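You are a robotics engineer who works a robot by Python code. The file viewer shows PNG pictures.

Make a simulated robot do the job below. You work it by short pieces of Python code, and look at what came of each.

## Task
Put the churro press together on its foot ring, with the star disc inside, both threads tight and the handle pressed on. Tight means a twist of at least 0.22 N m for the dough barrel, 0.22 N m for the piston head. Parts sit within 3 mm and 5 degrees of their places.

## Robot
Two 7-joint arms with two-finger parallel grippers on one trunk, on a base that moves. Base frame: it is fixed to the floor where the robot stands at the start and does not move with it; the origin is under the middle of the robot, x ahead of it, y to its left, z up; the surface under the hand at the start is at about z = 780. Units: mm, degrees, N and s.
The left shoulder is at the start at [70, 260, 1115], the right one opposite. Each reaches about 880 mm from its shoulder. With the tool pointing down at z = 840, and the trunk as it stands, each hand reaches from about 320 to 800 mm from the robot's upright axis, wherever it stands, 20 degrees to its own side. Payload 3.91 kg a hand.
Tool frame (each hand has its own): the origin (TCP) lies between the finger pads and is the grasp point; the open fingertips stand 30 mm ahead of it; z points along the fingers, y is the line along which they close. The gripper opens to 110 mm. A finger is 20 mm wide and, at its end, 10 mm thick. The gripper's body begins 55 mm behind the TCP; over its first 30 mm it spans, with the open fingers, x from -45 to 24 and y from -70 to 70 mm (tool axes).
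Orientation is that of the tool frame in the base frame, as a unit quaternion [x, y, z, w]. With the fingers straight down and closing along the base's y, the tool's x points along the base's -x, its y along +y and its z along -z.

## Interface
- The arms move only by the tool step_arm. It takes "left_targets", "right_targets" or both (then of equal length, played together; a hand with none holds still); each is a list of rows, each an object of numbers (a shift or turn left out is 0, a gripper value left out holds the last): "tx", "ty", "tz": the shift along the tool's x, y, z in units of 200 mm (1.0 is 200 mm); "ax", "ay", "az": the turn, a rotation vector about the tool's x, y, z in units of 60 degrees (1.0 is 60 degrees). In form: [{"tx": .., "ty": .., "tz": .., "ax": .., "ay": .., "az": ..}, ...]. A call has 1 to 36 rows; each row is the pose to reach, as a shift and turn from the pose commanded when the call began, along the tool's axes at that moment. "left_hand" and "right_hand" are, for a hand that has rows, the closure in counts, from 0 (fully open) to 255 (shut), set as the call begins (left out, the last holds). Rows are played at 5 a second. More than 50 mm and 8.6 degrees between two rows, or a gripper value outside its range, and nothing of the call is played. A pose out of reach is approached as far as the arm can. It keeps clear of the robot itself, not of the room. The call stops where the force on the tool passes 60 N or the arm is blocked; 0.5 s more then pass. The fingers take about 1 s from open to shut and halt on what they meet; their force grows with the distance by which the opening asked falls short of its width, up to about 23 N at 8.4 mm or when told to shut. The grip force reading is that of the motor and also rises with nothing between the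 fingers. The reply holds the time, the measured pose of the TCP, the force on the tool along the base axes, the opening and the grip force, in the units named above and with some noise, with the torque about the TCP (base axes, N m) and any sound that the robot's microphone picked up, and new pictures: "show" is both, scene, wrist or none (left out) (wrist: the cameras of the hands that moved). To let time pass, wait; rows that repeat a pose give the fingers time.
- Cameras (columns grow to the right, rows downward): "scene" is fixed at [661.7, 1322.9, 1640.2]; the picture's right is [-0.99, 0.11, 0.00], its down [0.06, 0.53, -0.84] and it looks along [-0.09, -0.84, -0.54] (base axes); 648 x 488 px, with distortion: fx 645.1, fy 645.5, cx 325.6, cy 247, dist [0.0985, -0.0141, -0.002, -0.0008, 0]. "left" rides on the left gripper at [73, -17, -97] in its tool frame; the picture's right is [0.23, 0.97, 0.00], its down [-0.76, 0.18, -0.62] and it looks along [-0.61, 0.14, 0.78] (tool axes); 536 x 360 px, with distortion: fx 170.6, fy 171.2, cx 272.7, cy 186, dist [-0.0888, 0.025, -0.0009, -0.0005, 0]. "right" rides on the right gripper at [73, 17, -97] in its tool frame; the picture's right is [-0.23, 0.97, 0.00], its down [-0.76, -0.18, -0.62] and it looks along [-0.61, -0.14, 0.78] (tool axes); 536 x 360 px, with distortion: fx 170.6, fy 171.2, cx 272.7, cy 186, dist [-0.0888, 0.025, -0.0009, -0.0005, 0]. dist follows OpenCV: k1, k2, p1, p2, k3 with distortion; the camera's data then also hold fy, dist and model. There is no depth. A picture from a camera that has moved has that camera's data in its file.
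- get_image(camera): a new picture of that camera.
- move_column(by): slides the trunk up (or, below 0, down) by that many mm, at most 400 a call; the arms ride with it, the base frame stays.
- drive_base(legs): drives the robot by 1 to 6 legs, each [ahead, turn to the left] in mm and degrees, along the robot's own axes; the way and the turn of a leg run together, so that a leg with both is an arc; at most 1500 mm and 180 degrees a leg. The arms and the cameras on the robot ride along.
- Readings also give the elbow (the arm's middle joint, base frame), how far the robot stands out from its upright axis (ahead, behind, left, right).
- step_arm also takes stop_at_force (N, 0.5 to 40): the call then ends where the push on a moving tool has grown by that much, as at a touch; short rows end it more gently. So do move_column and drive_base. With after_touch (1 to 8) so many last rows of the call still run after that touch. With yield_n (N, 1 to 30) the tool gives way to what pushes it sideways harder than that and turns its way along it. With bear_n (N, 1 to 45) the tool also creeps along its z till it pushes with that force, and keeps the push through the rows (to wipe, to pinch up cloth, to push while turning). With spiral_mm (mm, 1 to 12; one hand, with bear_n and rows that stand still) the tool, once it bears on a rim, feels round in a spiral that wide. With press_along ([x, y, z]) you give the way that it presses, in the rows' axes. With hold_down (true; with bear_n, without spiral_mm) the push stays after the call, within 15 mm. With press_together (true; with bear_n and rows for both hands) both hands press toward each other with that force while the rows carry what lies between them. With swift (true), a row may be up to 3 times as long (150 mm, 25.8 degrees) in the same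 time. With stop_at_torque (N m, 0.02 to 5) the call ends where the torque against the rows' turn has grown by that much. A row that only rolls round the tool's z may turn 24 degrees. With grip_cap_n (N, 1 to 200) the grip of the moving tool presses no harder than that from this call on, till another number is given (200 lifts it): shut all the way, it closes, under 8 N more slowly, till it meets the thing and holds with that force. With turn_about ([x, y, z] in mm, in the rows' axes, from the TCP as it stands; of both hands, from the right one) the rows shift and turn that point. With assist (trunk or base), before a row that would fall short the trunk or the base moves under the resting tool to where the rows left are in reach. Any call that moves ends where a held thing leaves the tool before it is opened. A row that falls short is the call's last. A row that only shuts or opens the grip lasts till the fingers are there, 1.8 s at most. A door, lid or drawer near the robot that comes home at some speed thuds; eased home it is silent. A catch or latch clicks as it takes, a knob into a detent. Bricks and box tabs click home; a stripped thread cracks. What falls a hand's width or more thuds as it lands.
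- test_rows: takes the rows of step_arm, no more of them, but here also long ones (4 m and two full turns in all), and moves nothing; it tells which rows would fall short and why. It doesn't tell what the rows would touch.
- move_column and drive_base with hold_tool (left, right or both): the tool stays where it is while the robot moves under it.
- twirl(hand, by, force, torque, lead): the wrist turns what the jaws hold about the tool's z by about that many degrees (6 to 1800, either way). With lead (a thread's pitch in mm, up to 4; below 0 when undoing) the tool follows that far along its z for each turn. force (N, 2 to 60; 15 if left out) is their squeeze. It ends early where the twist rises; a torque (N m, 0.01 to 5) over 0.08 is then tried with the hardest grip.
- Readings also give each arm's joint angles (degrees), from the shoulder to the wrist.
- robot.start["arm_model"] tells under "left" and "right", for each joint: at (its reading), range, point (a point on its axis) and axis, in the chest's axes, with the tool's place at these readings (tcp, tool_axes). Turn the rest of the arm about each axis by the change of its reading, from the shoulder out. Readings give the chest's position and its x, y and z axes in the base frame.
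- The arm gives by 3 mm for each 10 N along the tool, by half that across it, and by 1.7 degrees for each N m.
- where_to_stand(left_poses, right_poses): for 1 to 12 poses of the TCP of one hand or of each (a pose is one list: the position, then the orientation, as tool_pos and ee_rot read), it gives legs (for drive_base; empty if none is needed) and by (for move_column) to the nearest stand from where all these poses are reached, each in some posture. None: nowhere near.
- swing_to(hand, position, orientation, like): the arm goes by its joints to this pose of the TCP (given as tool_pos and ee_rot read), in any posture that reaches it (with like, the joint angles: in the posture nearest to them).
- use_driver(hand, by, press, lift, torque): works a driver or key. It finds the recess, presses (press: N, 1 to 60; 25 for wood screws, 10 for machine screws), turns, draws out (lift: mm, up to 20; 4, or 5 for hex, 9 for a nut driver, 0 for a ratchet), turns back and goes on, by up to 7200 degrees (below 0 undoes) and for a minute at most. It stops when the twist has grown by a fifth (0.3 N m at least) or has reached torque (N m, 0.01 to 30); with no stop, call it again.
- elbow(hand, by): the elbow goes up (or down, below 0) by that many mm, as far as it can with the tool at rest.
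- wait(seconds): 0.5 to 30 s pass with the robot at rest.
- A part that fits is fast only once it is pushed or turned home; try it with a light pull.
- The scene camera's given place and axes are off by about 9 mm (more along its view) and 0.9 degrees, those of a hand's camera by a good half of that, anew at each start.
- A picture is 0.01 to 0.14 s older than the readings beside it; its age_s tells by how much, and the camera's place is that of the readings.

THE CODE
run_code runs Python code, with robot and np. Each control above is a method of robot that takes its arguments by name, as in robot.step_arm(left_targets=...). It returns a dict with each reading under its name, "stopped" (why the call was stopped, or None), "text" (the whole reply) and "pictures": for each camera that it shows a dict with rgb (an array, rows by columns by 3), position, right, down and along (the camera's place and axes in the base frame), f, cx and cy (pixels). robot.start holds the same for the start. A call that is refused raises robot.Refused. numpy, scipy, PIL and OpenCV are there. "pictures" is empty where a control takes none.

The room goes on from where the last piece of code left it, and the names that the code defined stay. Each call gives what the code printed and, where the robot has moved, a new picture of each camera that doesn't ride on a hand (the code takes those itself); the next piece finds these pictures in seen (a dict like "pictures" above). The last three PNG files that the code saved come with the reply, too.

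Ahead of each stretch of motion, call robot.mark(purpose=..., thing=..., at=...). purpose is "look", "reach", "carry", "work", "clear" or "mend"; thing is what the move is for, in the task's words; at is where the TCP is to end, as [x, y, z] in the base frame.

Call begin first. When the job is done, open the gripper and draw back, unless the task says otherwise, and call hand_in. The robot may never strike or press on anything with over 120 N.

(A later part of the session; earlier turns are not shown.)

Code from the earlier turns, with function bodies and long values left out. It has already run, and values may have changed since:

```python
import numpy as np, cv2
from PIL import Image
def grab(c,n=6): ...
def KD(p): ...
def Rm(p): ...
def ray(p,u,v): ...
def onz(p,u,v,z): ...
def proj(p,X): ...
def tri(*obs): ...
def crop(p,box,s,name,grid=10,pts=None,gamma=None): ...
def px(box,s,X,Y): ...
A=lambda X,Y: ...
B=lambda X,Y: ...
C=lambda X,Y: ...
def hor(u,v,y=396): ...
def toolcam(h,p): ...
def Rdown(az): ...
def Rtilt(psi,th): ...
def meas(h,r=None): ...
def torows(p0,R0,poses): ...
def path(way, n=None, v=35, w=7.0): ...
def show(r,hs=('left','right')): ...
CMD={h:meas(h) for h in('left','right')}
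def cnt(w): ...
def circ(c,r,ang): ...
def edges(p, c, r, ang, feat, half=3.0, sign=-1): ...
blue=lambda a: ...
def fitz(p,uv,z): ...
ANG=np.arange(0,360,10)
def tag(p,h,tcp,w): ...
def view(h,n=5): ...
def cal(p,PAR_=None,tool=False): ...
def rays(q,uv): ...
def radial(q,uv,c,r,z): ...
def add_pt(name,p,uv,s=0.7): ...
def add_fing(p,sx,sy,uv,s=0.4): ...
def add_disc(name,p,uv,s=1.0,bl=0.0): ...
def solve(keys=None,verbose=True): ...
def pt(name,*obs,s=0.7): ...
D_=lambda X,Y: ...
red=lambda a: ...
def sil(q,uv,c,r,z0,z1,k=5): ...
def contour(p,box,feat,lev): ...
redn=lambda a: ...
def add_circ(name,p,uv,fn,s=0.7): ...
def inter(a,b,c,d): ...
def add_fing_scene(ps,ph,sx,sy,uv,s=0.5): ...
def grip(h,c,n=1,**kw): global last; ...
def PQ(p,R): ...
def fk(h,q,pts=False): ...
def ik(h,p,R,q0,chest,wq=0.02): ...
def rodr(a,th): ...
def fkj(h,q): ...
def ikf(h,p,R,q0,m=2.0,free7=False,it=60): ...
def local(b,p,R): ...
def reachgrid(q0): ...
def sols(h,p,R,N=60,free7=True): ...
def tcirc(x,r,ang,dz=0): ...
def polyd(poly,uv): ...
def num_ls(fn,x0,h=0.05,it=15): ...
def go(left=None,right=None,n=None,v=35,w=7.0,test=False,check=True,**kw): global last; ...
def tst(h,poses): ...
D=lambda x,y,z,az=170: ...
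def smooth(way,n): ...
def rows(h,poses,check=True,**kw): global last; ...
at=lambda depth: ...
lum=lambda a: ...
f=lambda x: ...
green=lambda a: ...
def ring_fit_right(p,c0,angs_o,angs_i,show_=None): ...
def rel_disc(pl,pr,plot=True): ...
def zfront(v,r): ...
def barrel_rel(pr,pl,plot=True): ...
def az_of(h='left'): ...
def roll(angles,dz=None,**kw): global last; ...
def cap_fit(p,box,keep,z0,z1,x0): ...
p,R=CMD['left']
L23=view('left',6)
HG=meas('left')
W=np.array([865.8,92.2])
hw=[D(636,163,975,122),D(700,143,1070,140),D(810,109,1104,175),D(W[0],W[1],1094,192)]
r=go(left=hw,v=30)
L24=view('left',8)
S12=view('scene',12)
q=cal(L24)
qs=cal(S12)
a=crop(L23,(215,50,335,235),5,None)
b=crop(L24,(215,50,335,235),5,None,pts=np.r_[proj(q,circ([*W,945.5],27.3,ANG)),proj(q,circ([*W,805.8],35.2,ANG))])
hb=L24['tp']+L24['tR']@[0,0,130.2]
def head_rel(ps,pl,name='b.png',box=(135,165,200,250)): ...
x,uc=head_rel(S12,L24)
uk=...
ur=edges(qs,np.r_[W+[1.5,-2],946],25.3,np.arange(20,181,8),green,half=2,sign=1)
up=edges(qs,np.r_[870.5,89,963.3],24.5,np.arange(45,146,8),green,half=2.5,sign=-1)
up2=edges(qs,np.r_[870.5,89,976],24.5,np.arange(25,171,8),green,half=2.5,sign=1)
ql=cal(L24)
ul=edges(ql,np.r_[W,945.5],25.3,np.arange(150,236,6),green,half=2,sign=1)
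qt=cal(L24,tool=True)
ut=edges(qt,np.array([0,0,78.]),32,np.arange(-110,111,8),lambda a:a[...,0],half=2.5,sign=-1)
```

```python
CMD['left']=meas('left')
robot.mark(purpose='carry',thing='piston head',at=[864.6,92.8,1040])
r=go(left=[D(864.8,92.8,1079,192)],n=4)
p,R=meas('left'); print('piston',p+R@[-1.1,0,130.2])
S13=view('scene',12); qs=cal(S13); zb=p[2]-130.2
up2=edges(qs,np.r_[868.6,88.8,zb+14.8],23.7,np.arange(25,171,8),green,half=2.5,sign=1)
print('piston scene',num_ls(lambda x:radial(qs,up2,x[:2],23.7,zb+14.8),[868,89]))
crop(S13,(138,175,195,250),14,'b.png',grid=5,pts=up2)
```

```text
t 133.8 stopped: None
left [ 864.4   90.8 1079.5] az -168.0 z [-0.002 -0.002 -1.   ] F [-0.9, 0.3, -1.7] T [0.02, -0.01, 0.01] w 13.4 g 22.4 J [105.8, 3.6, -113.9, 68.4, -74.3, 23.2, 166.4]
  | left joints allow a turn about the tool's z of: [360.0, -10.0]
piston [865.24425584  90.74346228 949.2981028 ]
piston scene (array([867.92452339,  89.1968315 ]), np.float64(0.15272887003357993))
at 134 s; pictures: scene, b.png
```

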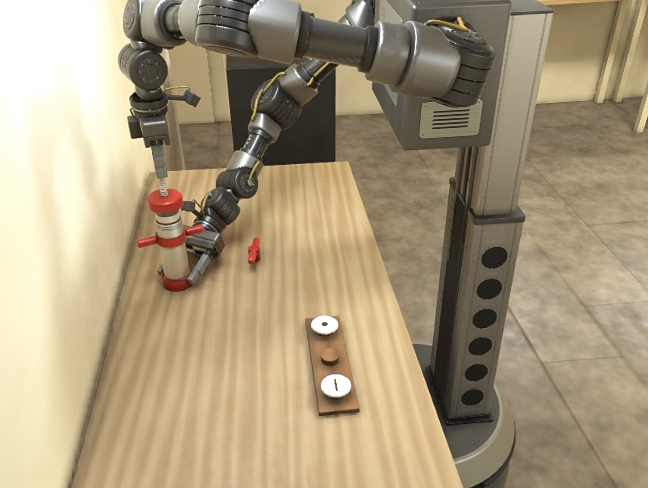

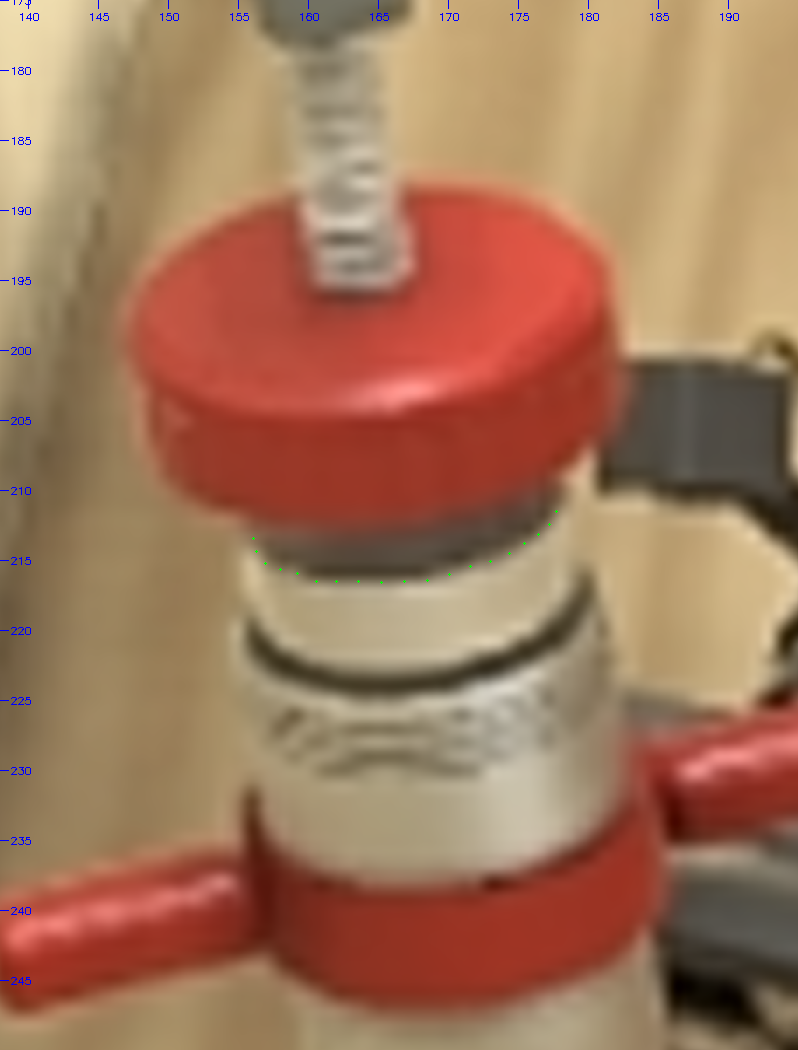

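```python
zs_=[1078.5,1077,1075.5,1074,1072,1069,1065,1060.5,1056,1052,1049,1047,1045.5]+list(np.arange(1044.3,1032,-1.2))
r=rows('left',[D(865.1,94.3,z,192) for z in zs_],stop_at_force=5)
p,R=meas('left'); print('piston',p+R@[-1.1,0,130.2]); print(r['right_ft_force'],r['right_tool_pos'])
S14=view('scene',10); crop(S14,(138,185,195,255),14,'b.png',grid=5)
```

```text
t 138.6 stopped: stopped in row 21 (left hand): the force on the tool changed by as much as was asked; the commanded pose now lies on the row's line, as far along as the tool got
left [ 863.2   93.3 1038.8] az -168.0 z [-0.002 -0.002 -1.   ] F [0.6, -0.1, 0.2] T [0.0, -0.1, 0.03] w 13.4 g 23.0 J [102.6, 3.7, -115.8, 68.5, -70.9, 20.9, 167.2]
  | left joints allow a turn about the tool's z of: [360.0, -10.0]
  | stopped in row 21 (left hand): the force on the tool changed by as much as was asked; the commanded pose now lies on the row's line, as far along as the tool got
piston [864.04425584  93.24346228 908.5981028 ]
[-1.0, 0.4, 0.6] [857.3, 75.4, 808.5]
at 139 s; pictures: scene, b.png
```

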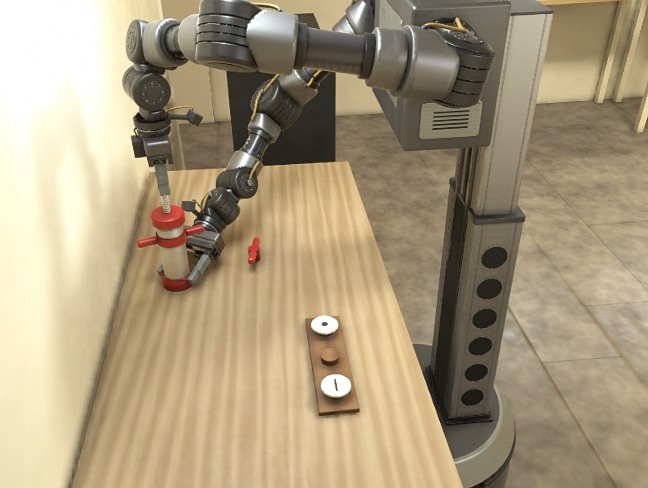

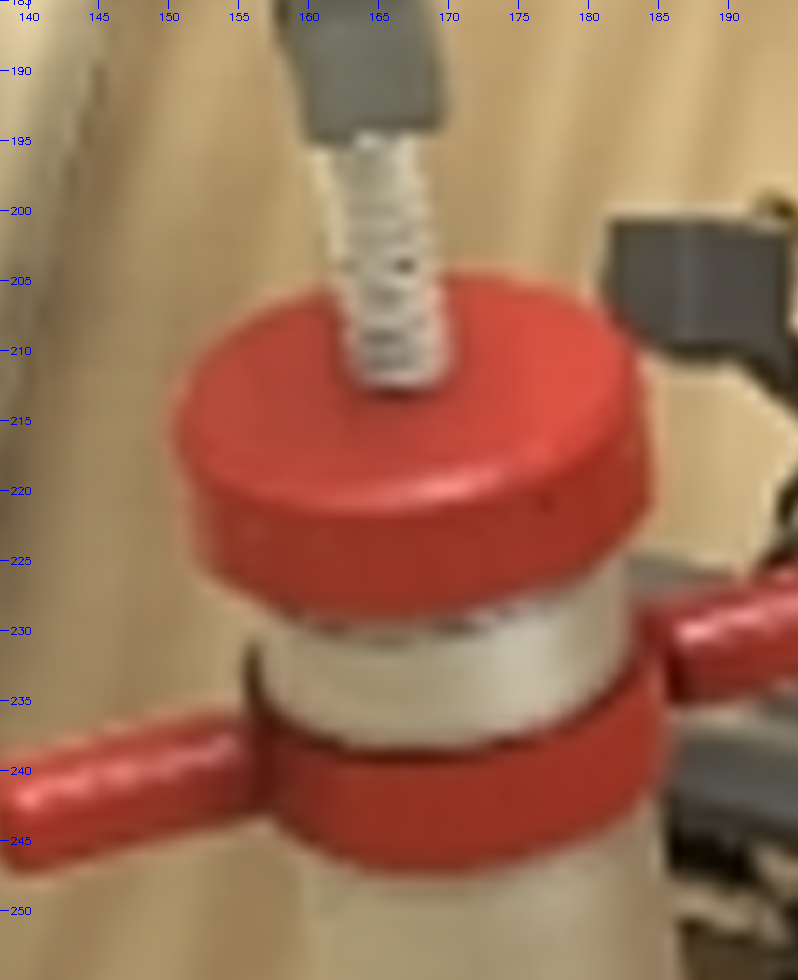

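```python
robot.mark(purpose='work',thing='piston head',at=[864.5,92.6,1035])
z0=meas('left')[0][2]
r=roll([0,0,5,14]+list(np.linspace(14,335,23)[1:]),bear_n=5,stop_at_torque=0.14)
print('sank',z0-meas('left')[0][2])
S15=view('scene',10); crop(S15,(138,185,195,255),14,'b.png',grid=5)
L25=view('left',6); crop(L25,(215,50,335,235),5,'a.png')
```

```text
t 144.2 stopped: None
left [ 863.2   93.2 1037.4] az -143.1 z [ 0.006 -0.004 -1.   ] F [1.4, -2.5, 3.9] T [-0.09, -0.28, 0.03] w 13.4 g 23.3 J [115.2, -4.6, -147.7, 78.0, -33.6, 35.1, -145.4]
  | left joints allow a turn about the tool's z of: [20.0, -340.0]
  right [855.5, 76.0, 808.0] [-1.1, 1.7, 0.5] [-0.05, -0.03, 0.0] 69.0
sank 1.3999999999998636
at 144 s; pictures: scene, b.png, a.png
```

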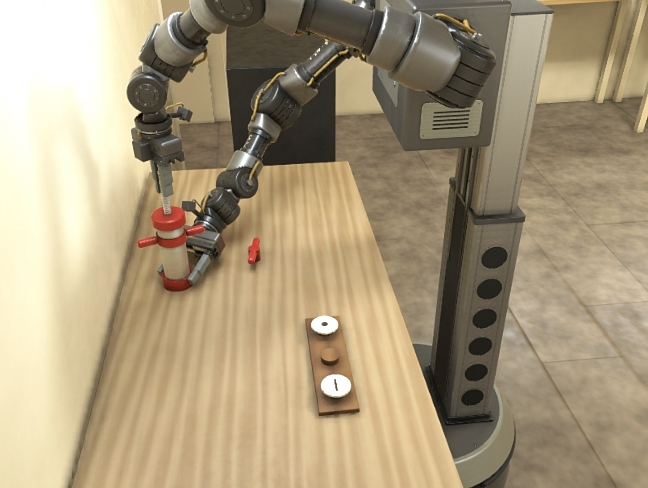

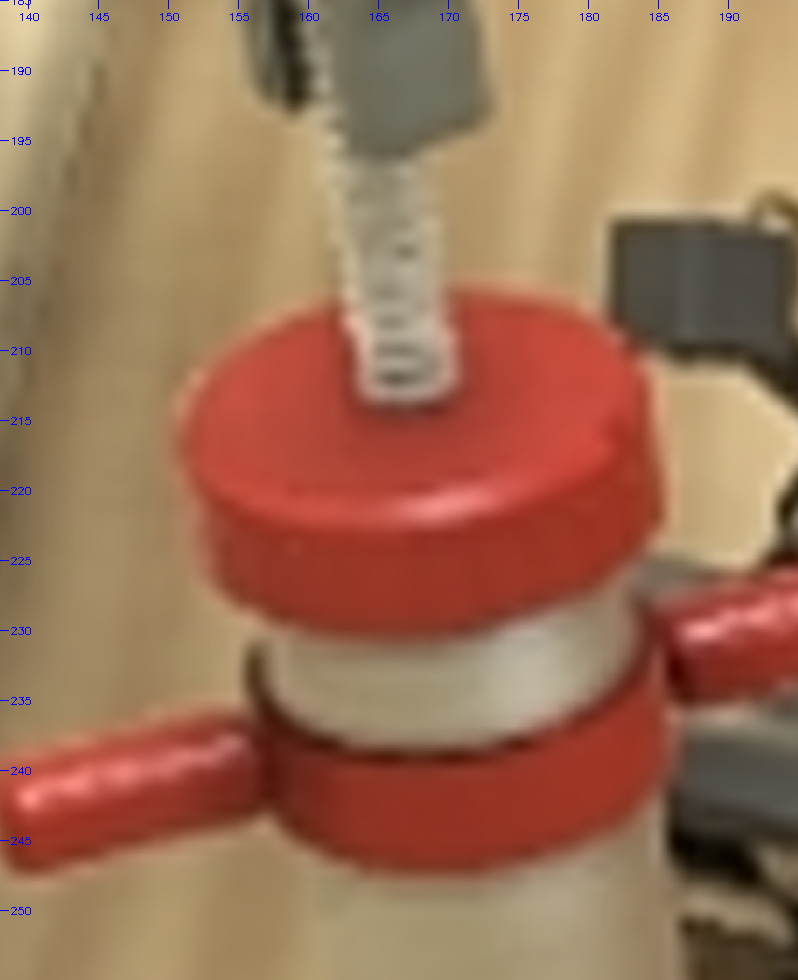

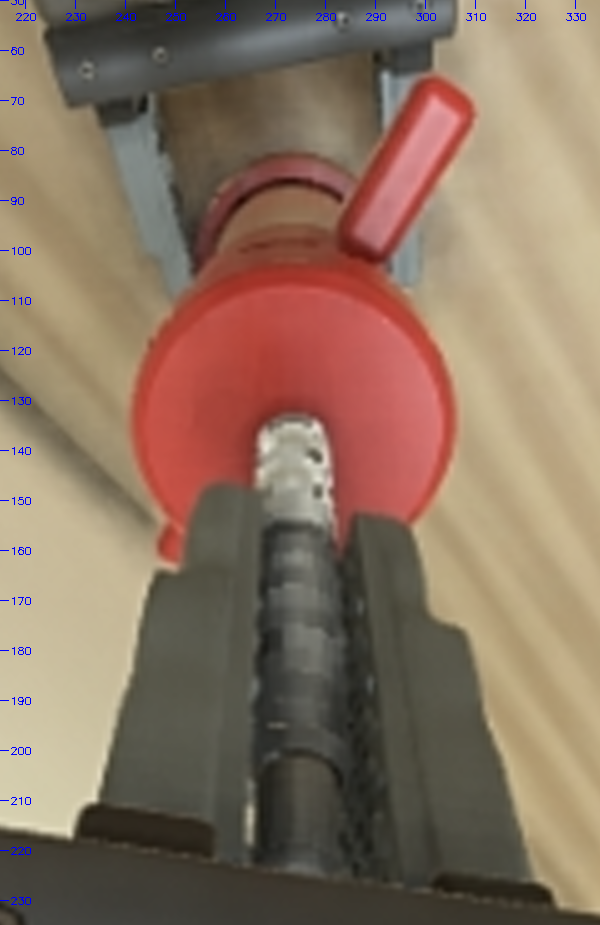

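```python
r=grip('left',cnt(26))
r=roll(list(-np.linspace(0,330,16)[1:]))
L26=view('left',8); S16=view('scene',10)
qt=cal(L26,tool=True); ut=edges(qt,np.array([0,0,78.]),32,np.arange(-100,101,8),lambda a:a[...,0],half=3.5,sign=-1)
for z in (76,78,80): print('cap top in tool',z,fitz(qt,ut,z))
a=crop(L26,(215,50,335,235),6,None,pts=np.r_[ut,proj(qt,[[0,0,z] for z in range(-40,80,10)])]); b=crop(L24,(215,50,335,235),6,None,pts=proj(qt,[[0,0,z] for z in range(-40,80,10)]))
Image.fromarray(np.hstack([a,b])).save('a.png')
crop(S16,(138,165,195,255),12,'b.png',grid=5)
```

```text
t 145.6 stopped: None
left [ 863.4   93.  1037.2] az -143.3 z [ 0.004 -0.001 -1.   ] F [0.6, 0.7, -0.1] T [-0.01, 0.04, -0.02] w 25.3 g 0.0 J [115.3, -4.7, -147.7, 78.0, -33.6, 35.1, -145.4]
  | left joints allow a turn about the tool's z of: [20.0, -340.0]
t 149.0 stopped: None
left [ 862.4   94.  1034.8] az -172.8 z [-0.004 -0.002 -1.   ] F [0.0, 0.5, 0.3] T [0.0, 0.02, 0.0] w 25.3 g 0.1 J [100.0, 4.4, -111.7, 67.6, -74.3, 17.3, 160.7]
  | left joints allow a turn about the tool's z of: [350.0, -10.0]
  right [856.0, 75.9, 807.8] [0.1, 0.4, 0.1] [0.02, 0.12, 0.02] 69.0
cap top in tool 76 (array([-0.93653344,  0.13395283, 33.86097088]), np.float64(1.1221424389172974))
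cap top in tool 78 (array([-1.78618226,  0.34485335, 34.2520849 ]), np.float64(1.1351619457276076))
cap top in tool 80 (array([-2.63585832,  0.5557537 , 34.64320554]), np.float64(1.1481819955773078))
at 149 s; pictures: scene, a.png, b.png
```

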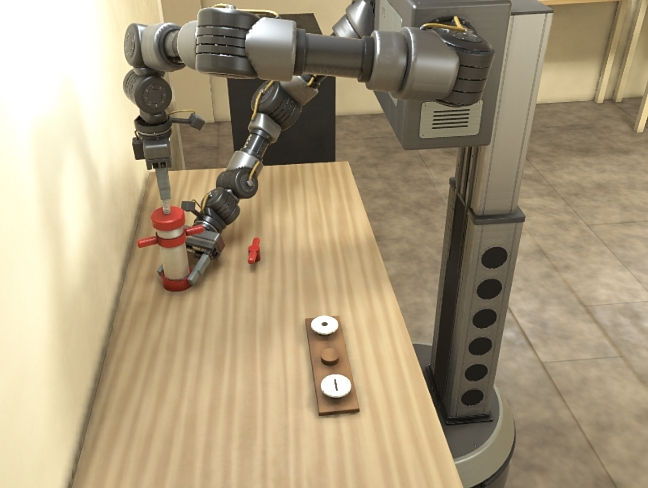

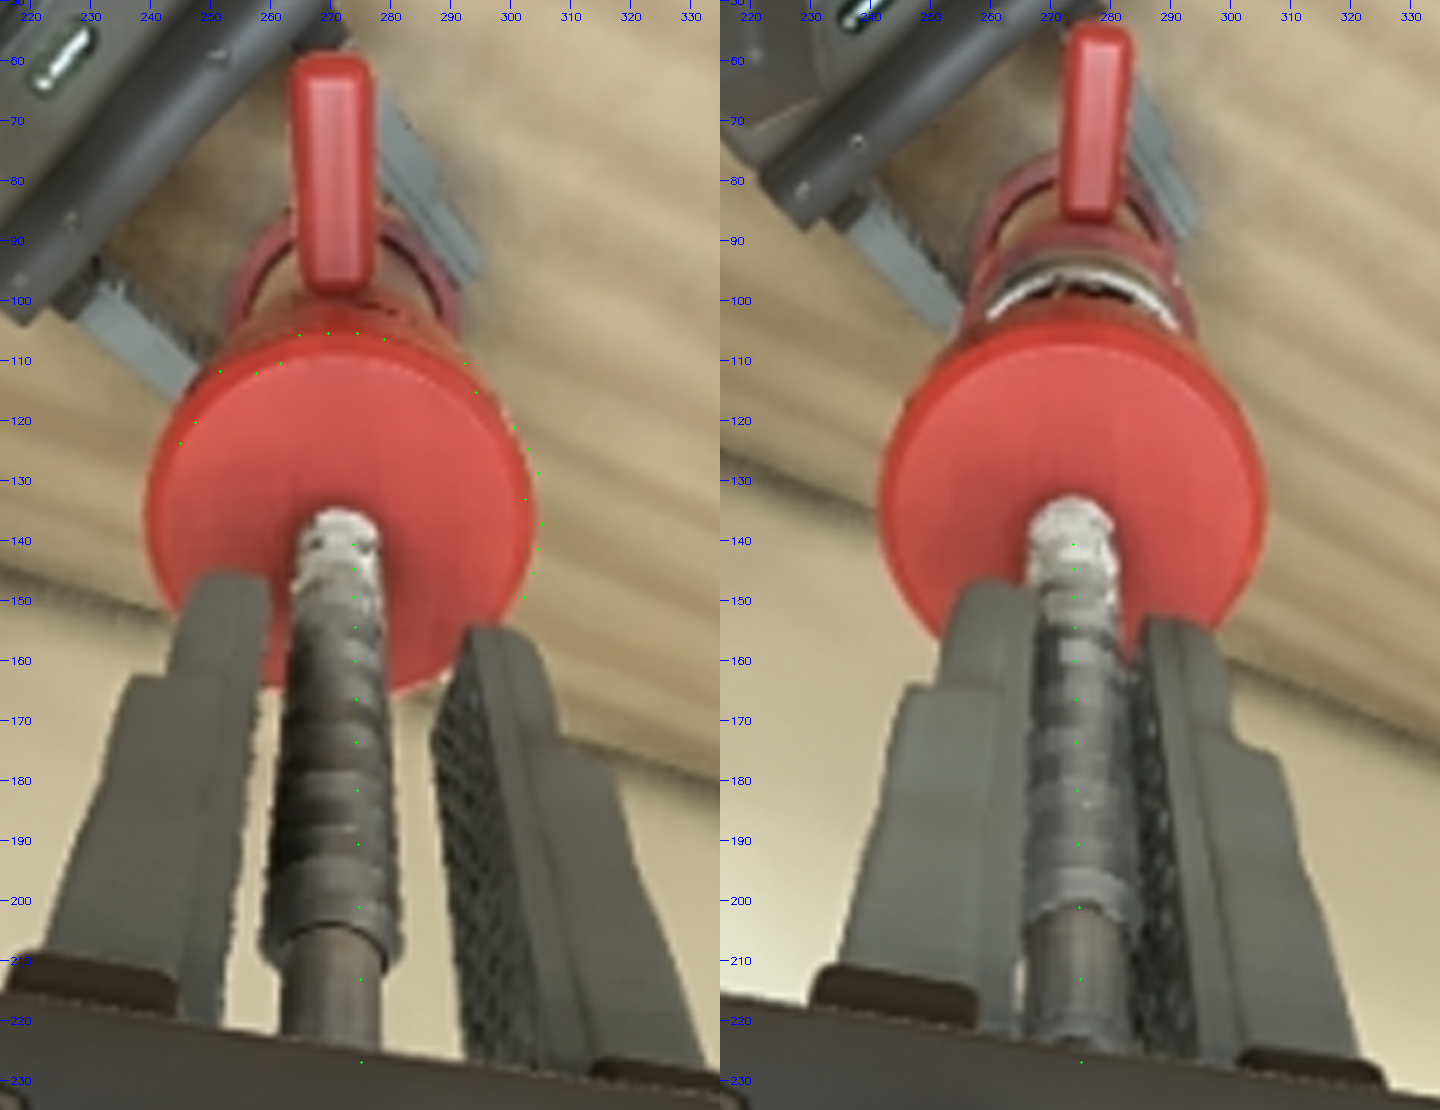

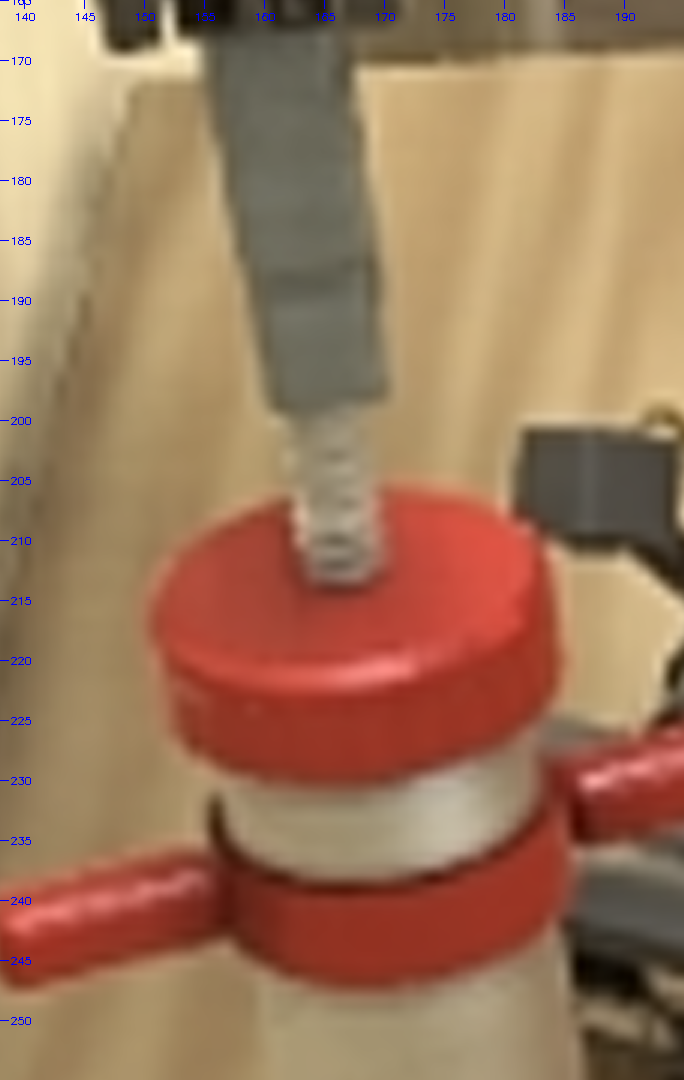

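```python
CMD['left']=meas('left')
r=rows('left',[D(864.3,91.9,1035,187.2)],left_hand=255)
if r['left_grasp_force']<18: r=grip('left',255)
L27=view('left',6); z0=meas('left')[0][2]
r=roll([0,6]+list(np.linspace(6,330,24)[1:]),bear_n=4,stop_at_torque=0.14)
print('sank',z0-meas('left')[0][2])
S17=view('scene',10); L28=view('left',6)
a=crop(S16,(138,185,195,255),11,None,grid=5); b=crop(S17,(138,185,195,255),11,None,grid=5); Image.fromarray(np.hstack([a,b])).save('b.png')
a=crop(L27,(215,50,335,235),5,None); b=crop(L28,(215,50,335,235),5,None); Image.fromarray(np.hstack([a,b])).save('a.png')
```

```text
t 149.6 stopped: None
left [ 865.1   93.2 1035.8] az -172.7 z [-0.004 -0.    -1.   ] F [0.1, 0.5, 0.2] T [-0.02, -0.01, 0.05] w 13.5 g 22.8 J [100.0, 3.7, -112.0, 66.2, -74.4, 17.9, 160.1]
  | left joints allow a turn about the tool's z of: [350.0, -10.0]
t 155.1 stopped: None
left [ 864.2   91.  1032.4] az -143.3 z [ 0.001  0.003 -1.   ] F [0.8, 0.3, 3.4] T [-0.04, 0.0, 0.07] w 13.5 g 23.0 J [114.2, -5.2, -147.8, 76.8, -34.0, 35.3, -145.9]
  | left joints allow a turn about the tool's z of: [20.0, -340.0]
  right [855.7, 75.6, 807.9] [-0.4, -2.9, 0.8] [0.05, -0.05, 0.02] 69.0
sank 3.3999999999998636
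at 155 s; pictures: scene, b.png, a.png
```

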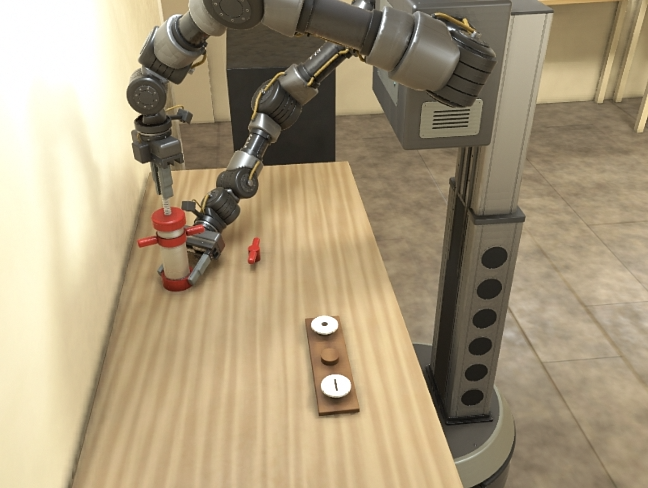

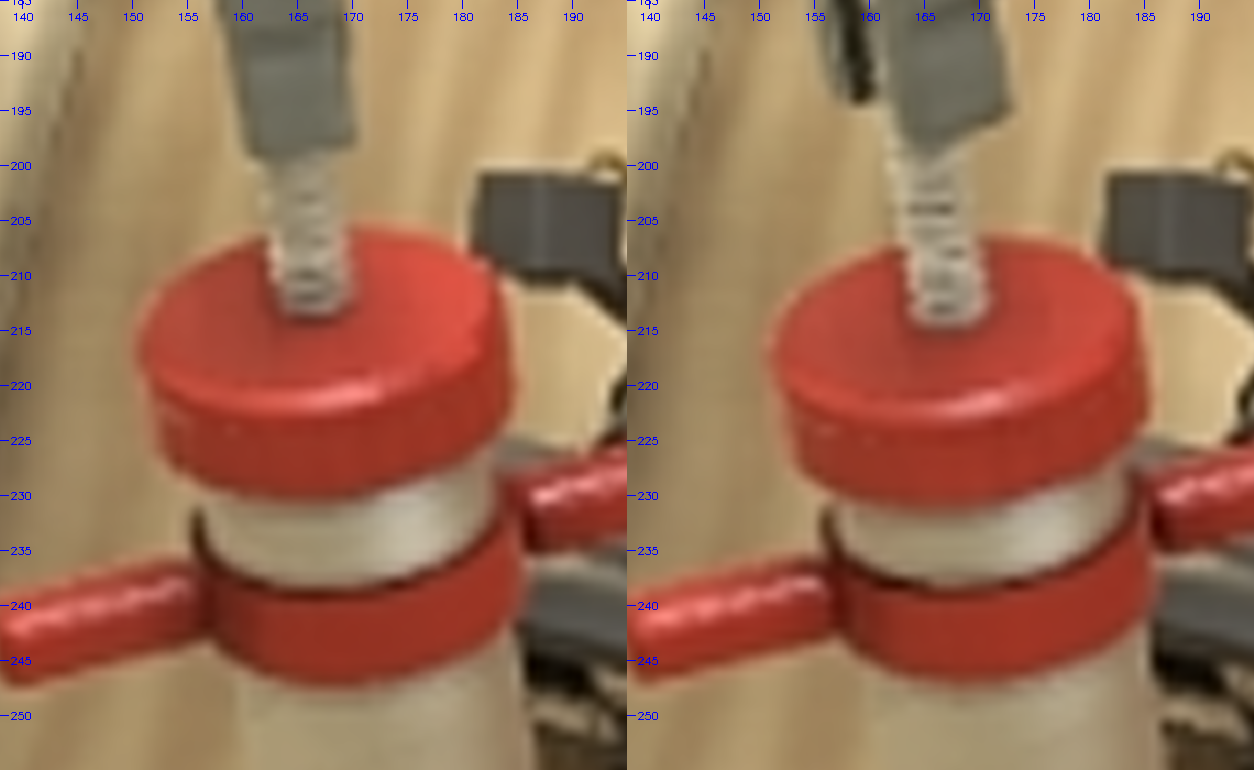

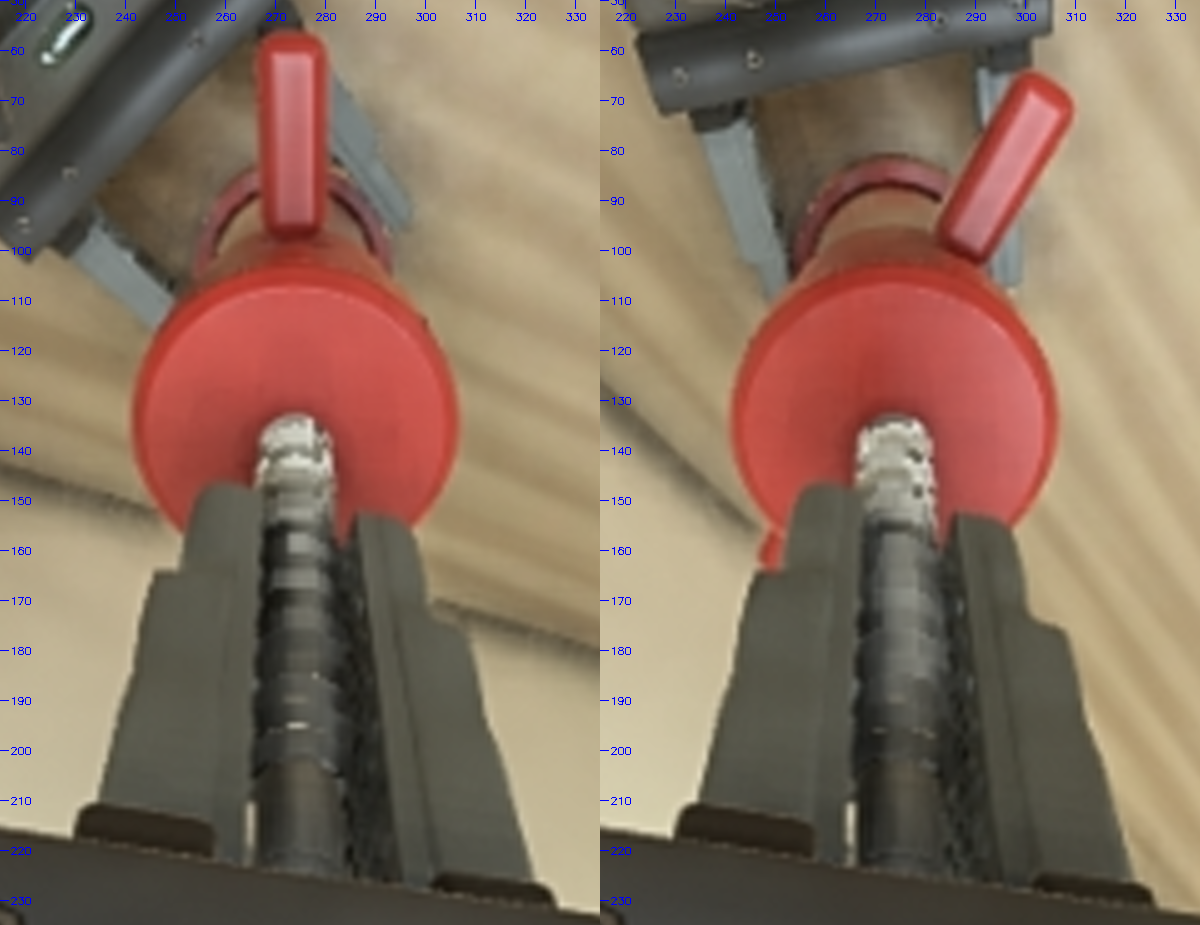

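```python
def back(a=330):
    r=grip('left',cnt(26)); r=roll(list(-np.linspace(0,a,int(np.ceil(a/22))+1)[1:]))
    p,R=meas('left'); az=az_of()
    r=rows('left',[D(864.5,92.2,p[2]+0.5,az)],left_hand=255)
    if r['left_grasp_force']<18: r=grip('left',255)
    return r
back()
z0=meas('left')[0][2]
r=roll([0,6]+list(np.linspace(6,330,27)[1:]),bear_n=4,stop_at_torque=0.14)
print('sank',z0-meas('left')[0][2])
S18=view('scene',10)
a=crop(S17,(138,185,195,255),11,None,grid=5); b=crop(S18,(138,185,195,255),11,None,grid=5); Image.fromarray(np.hstack([a,b])).save('b.png')
```

```text
t 155.7 stopped: None
left [ 865.1   91.  1030.6] az -143.2 z [-0.001  0.004 -1.   ] F [0.1, -0.3, -0.6] T [0.01, -0.02, 0.04] w 25.4 g 0.1 J [114.0, -5.3, -147.9, 76.5, -34.1, 35.4, -145.9]
  | left joints allow a turn about the tool's z of: [20.0, -340.0]
t 159.1 stopped: None
left [ 865.2   90.9 1032.7] az -172.9 z [ 0.  0. -1.] F [-0.3, 0.7, 0.0] T [-0.02, -0.01, -0.02] w 25.4 g 0.1 J [99.1, 3.9, -109.9, 65.8, -76.0, 16.0, 159.2]
  | left joints allow a turn about the tool's z of: [350.0, -10.0]
  right [856.0, 75.9, 807.8] [0.1, -0.5, 1.1] [-0.04, 0.13, -0.03] 69.0
t 160.2 stopped: None
left [ 863.9   93.  1031.6] az -173.0 z [ 0.  0. -1.] F [0.0, -0.5, -0.6] T [-0.05, 0.02, 0.0] w 13.4 g 23.1 J [99.1, 4.2, -109.8, 66.3, -76.0, 15.9, 159.3]
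  | left joints allow a turn about the tool's z of: [350.0, -10.0]
t 166.4 stopped: None
left [ 864.8   93.  1028.5] az -143.3 z [-0.001 -0.003 -1.   ] F [0.0, -0.8, 3.0] T [-0.12, -0.07, 0.05] w 13.4 g 23.1 J [114.1, -4.8, -147.7, 77.0, -33.9, 35.1, -146.1]
  | left joints allow a turn about the tool's z of: [20.0, -340.0]
  right [856.8, 77.1, 808.0] [-0.7, 1.0, -1.1] [-0.09, 0.05, 0.05] 69.0
sank 3.099999999999909
at 166 s; pictures: scene, b.png
```

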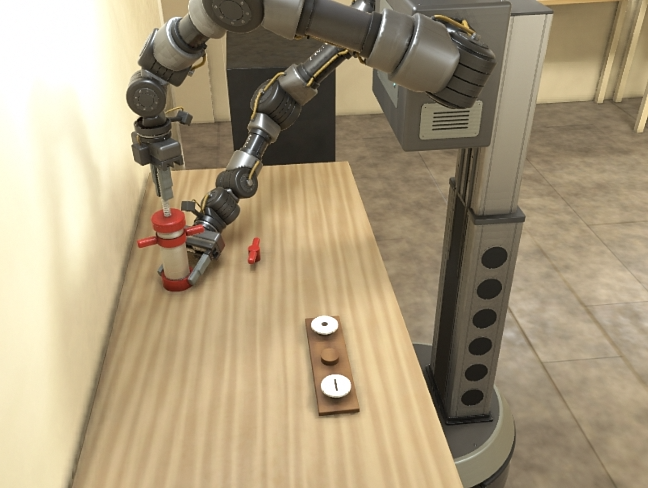

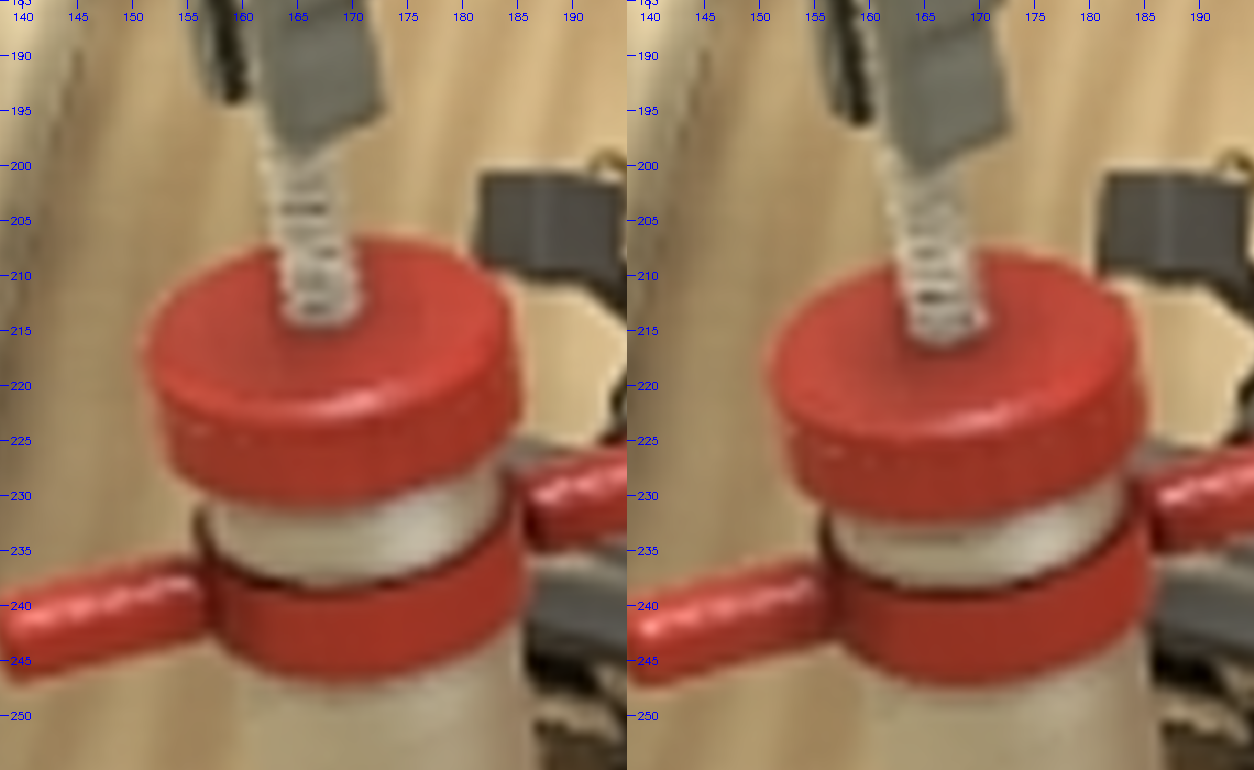

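```python
back(300)
z0=meas('left')[0][2]; a0=az_of()
r=roll([0]+list(np.linspace(0,290,35)[1:]),bear_n=4,stop_at_torque=0.13)
print('sank',z0-meas('left')[0][2],'turned',(a0-az_of())%360)
S19=view('scene',10)
a=crop(S18,(138,185,205,255),10,None,grid=5); b=crop(S19,(138,185,205,255),10,None,grid=5); Image.fromarray(np.hstack([a,b])).save('b.png')
```

```text
t 167.1 stopped: None
left [ 863.7   93.6 1028.5] az -143.2 z [ 0.001 -0.002 -1.   ] F [0.1, -0.2, 0.4] T [-0.07, 0.01, 0.03] w 25.3 g 0.0 J [114.0, -4.7, -147.7, 77.1, -33.9, 34.9, -145.9]
  | left joints allow a turn about the tool's z of: [20.0, -340.0]
t 170.4 stopped: None
left [ 866.1   92.7 1028.3] az 157.3 z [-0.002  0.    -1.   ] F [-0.3, -0.2, 0.3] T [0.01, 0.0, 0.01] w 25.3 g 0.0 J [100.8, 3.6, -114.5, 67.6, -71.9, 19.0, 131.7]
  | left joints allow a turn about the tool's z of: [320.0, -40.0]
  right [857.2, 77.0, 807.9] [-0.4, 0.1, 0.4] [-0.03, 0.11, -0.02] 69.0
t 171.1 stopped: None
left [ 862.4   92.4 1028.4] az 156.9 z [ 0.002  0.002 -1.   ] F [1.0, 2.1, 0.8] T [0.07, -0.07, 0.03] w 13.1 g 23.2 J [100.9, 3.7, -114.3, 68.5, -71.9, 18.4, 132.0]
  | left joints allow a turn about the tool's z of: [320.0, -40.0]
t 173.6 stopped: stopped in row 11 (left hand): the torque grew by the amount asked; the commanded pose is now the measured one
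left [ 863.    93.  1027.4] az 92.3 z [ 0.007  0.004 -1.   ] F [0.5, 0.1, 0.3] T [-0.06, 0.01, -0.12] w 13.0 g 23.0 J [105.0, 2.1, -123.8, 71.4, -62.8, 24.0, 72.6]
  | left joints allow a turn about the tool's z of: [260.0, -110.0]
  | stopped in row 11 (left hand): the torque grew by the amount asked; the commanded pose is now the measured one
  right [855.7, 75.9, 808.0] [-1.1, 0.2, 0.7] [-0.14, 0.05, 0.09] 69.0
sank 1.0 turned 64.66096951100782
at 174 s; pictures: scene, b.png
```

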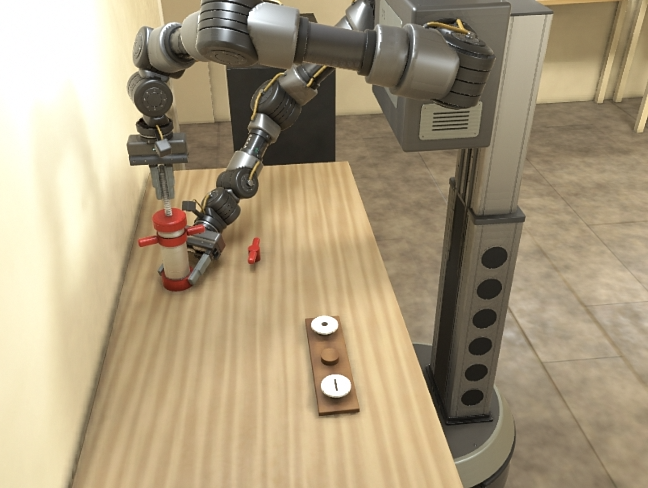

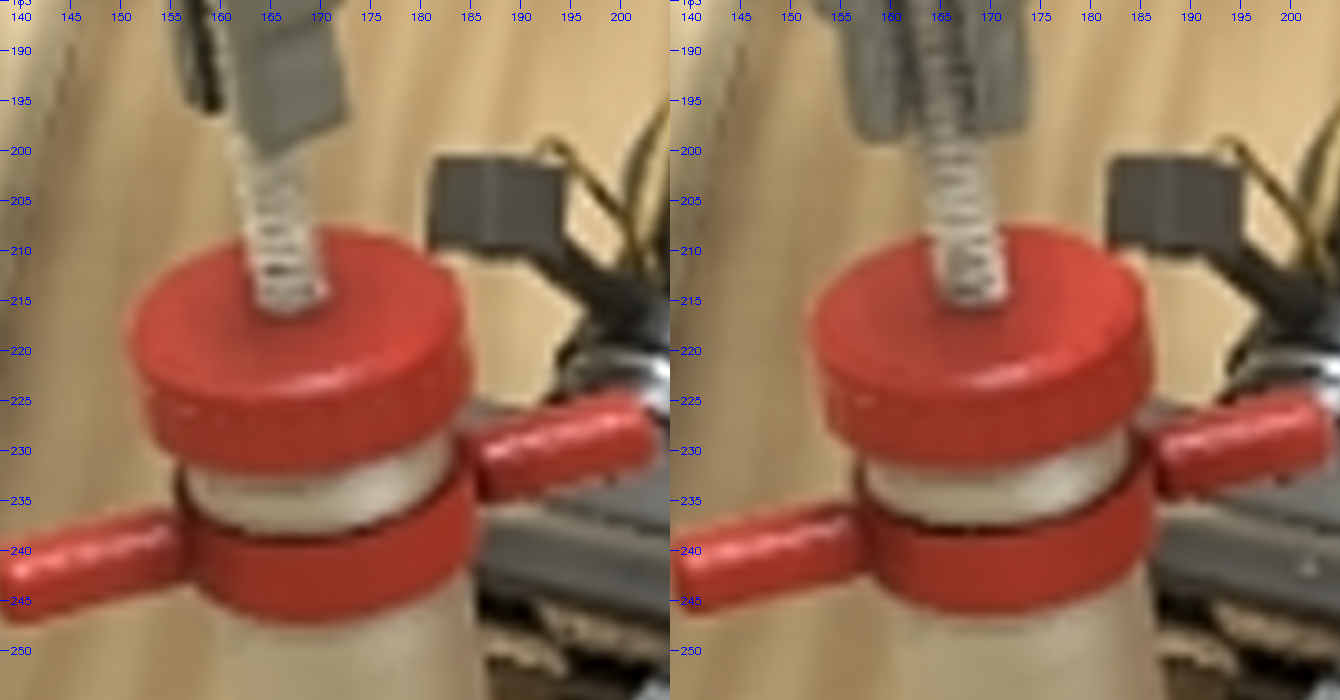

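```python
L29=view('left',6); a0=az_of()
r=roll(list(np.arange(1.5,18.1,1.5))+[18,18],stop_at_torque=0.45)
print('turned',(a0-az_of())%360)
L30=view('left',6)
a=crop(L29,(215,50,335,235),5,None); b=crop(L30,(215,50,335,235),5,None); Image.fromarray(np.hstack([a,b])).save('a.png')
```

```text
t 177.4 stopped: None
left [ 863.1   93.5 1027.4] az 74.3 z [ 0.013  0.01  -1.   ] F [1.2, 0.2, 1.8] T [0.02, -0.07, 0.2] w 13.7 g 22.7 J [106.3, 1.5, -126.8, 72.6, -59.7, 25.2, 56.8]
  | left joints allow a turn about the tool's z of: [240.0, -130.0]
  right [856.1, 75.7, 808.1] [-0.5, 0.2, 0.8] [-0.11, -0.05, -0.18] 69.0
turned 17.95340516713685
at 177 s; pictures: scene, a.png
```

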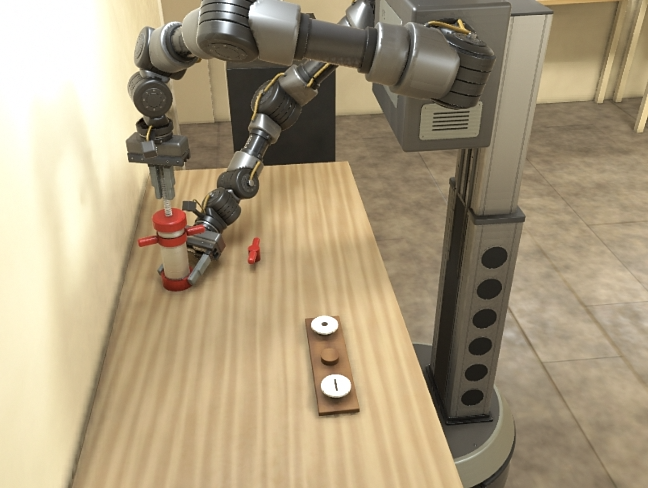

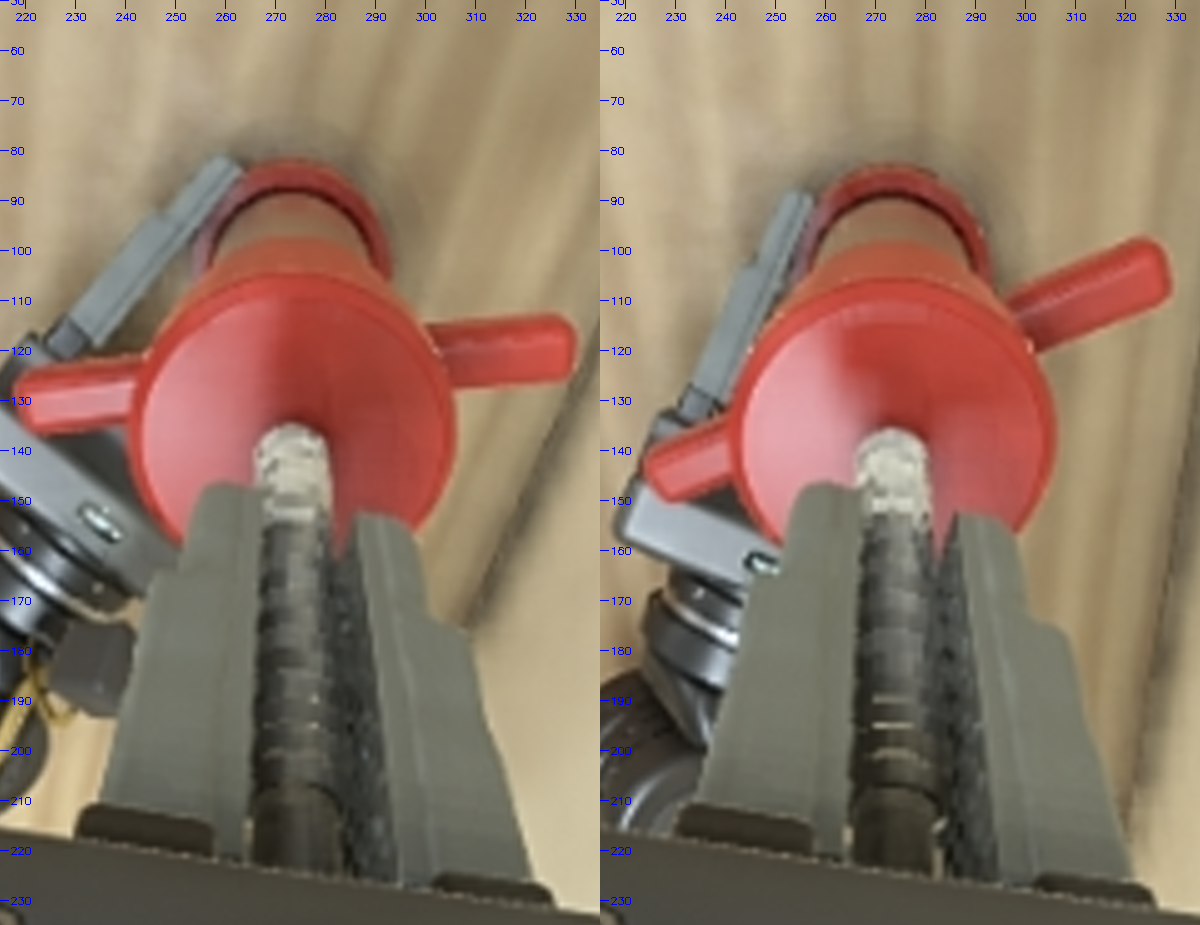

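```python
S20=view('scene',16); a0=az_of()
r=roll(list(np.arange(1.5,18.1,1.5))+[18,18],stop_at_torque=0.16)
print('turned',(a0-az_of())%360)
L31=view('left',8); S21=view('scene',16)
a=crop(L30,(232,90,315,170),8,None,gamma=0.8); b=crop(L31,(232,90,315,170),8,None,gamma=0.8); Image.fromarray(np.hstack([a,b])).save('a.png')
def enh(im):
    g=im[...,0].astype(np.float32); d=g-cv2.GaussianBlur(g,(0,0),22); return np.clip(128+8*d,0,255).astype(np.uint8)
ims=[crop(s,(148,205,190,236),16,None,grid=0) for s in (S19,S20,S21)]
Image.fromarray(np.vstack([np.hstack([i,np.dstack([enh(i)]*3)]) for i in ims])).save('b.png')
```

```text
t 180.7 stopped: None
left [ 863.    93.  1027.6] az 56.8 z [ 0.017  0.011 -1.   ] F [3.6, 0.8, 0.3] T [0.03, -0.32, 0.29] w 13.1 g 23.3 J [106.5, 1.2, -127.8, 72.9, -58.5, 25.2, 40.1]
  | left joints allow a turn about the tool's z of: [220.0, -140.0]
  right [855.8, 75.5, 808.2] [-2.8, -0.7, 1.8] [0.04, -0.22, -0.26] 69.0
turned 17.493445081844065
at 181 s; pictures: scene, a.png, b.png
```

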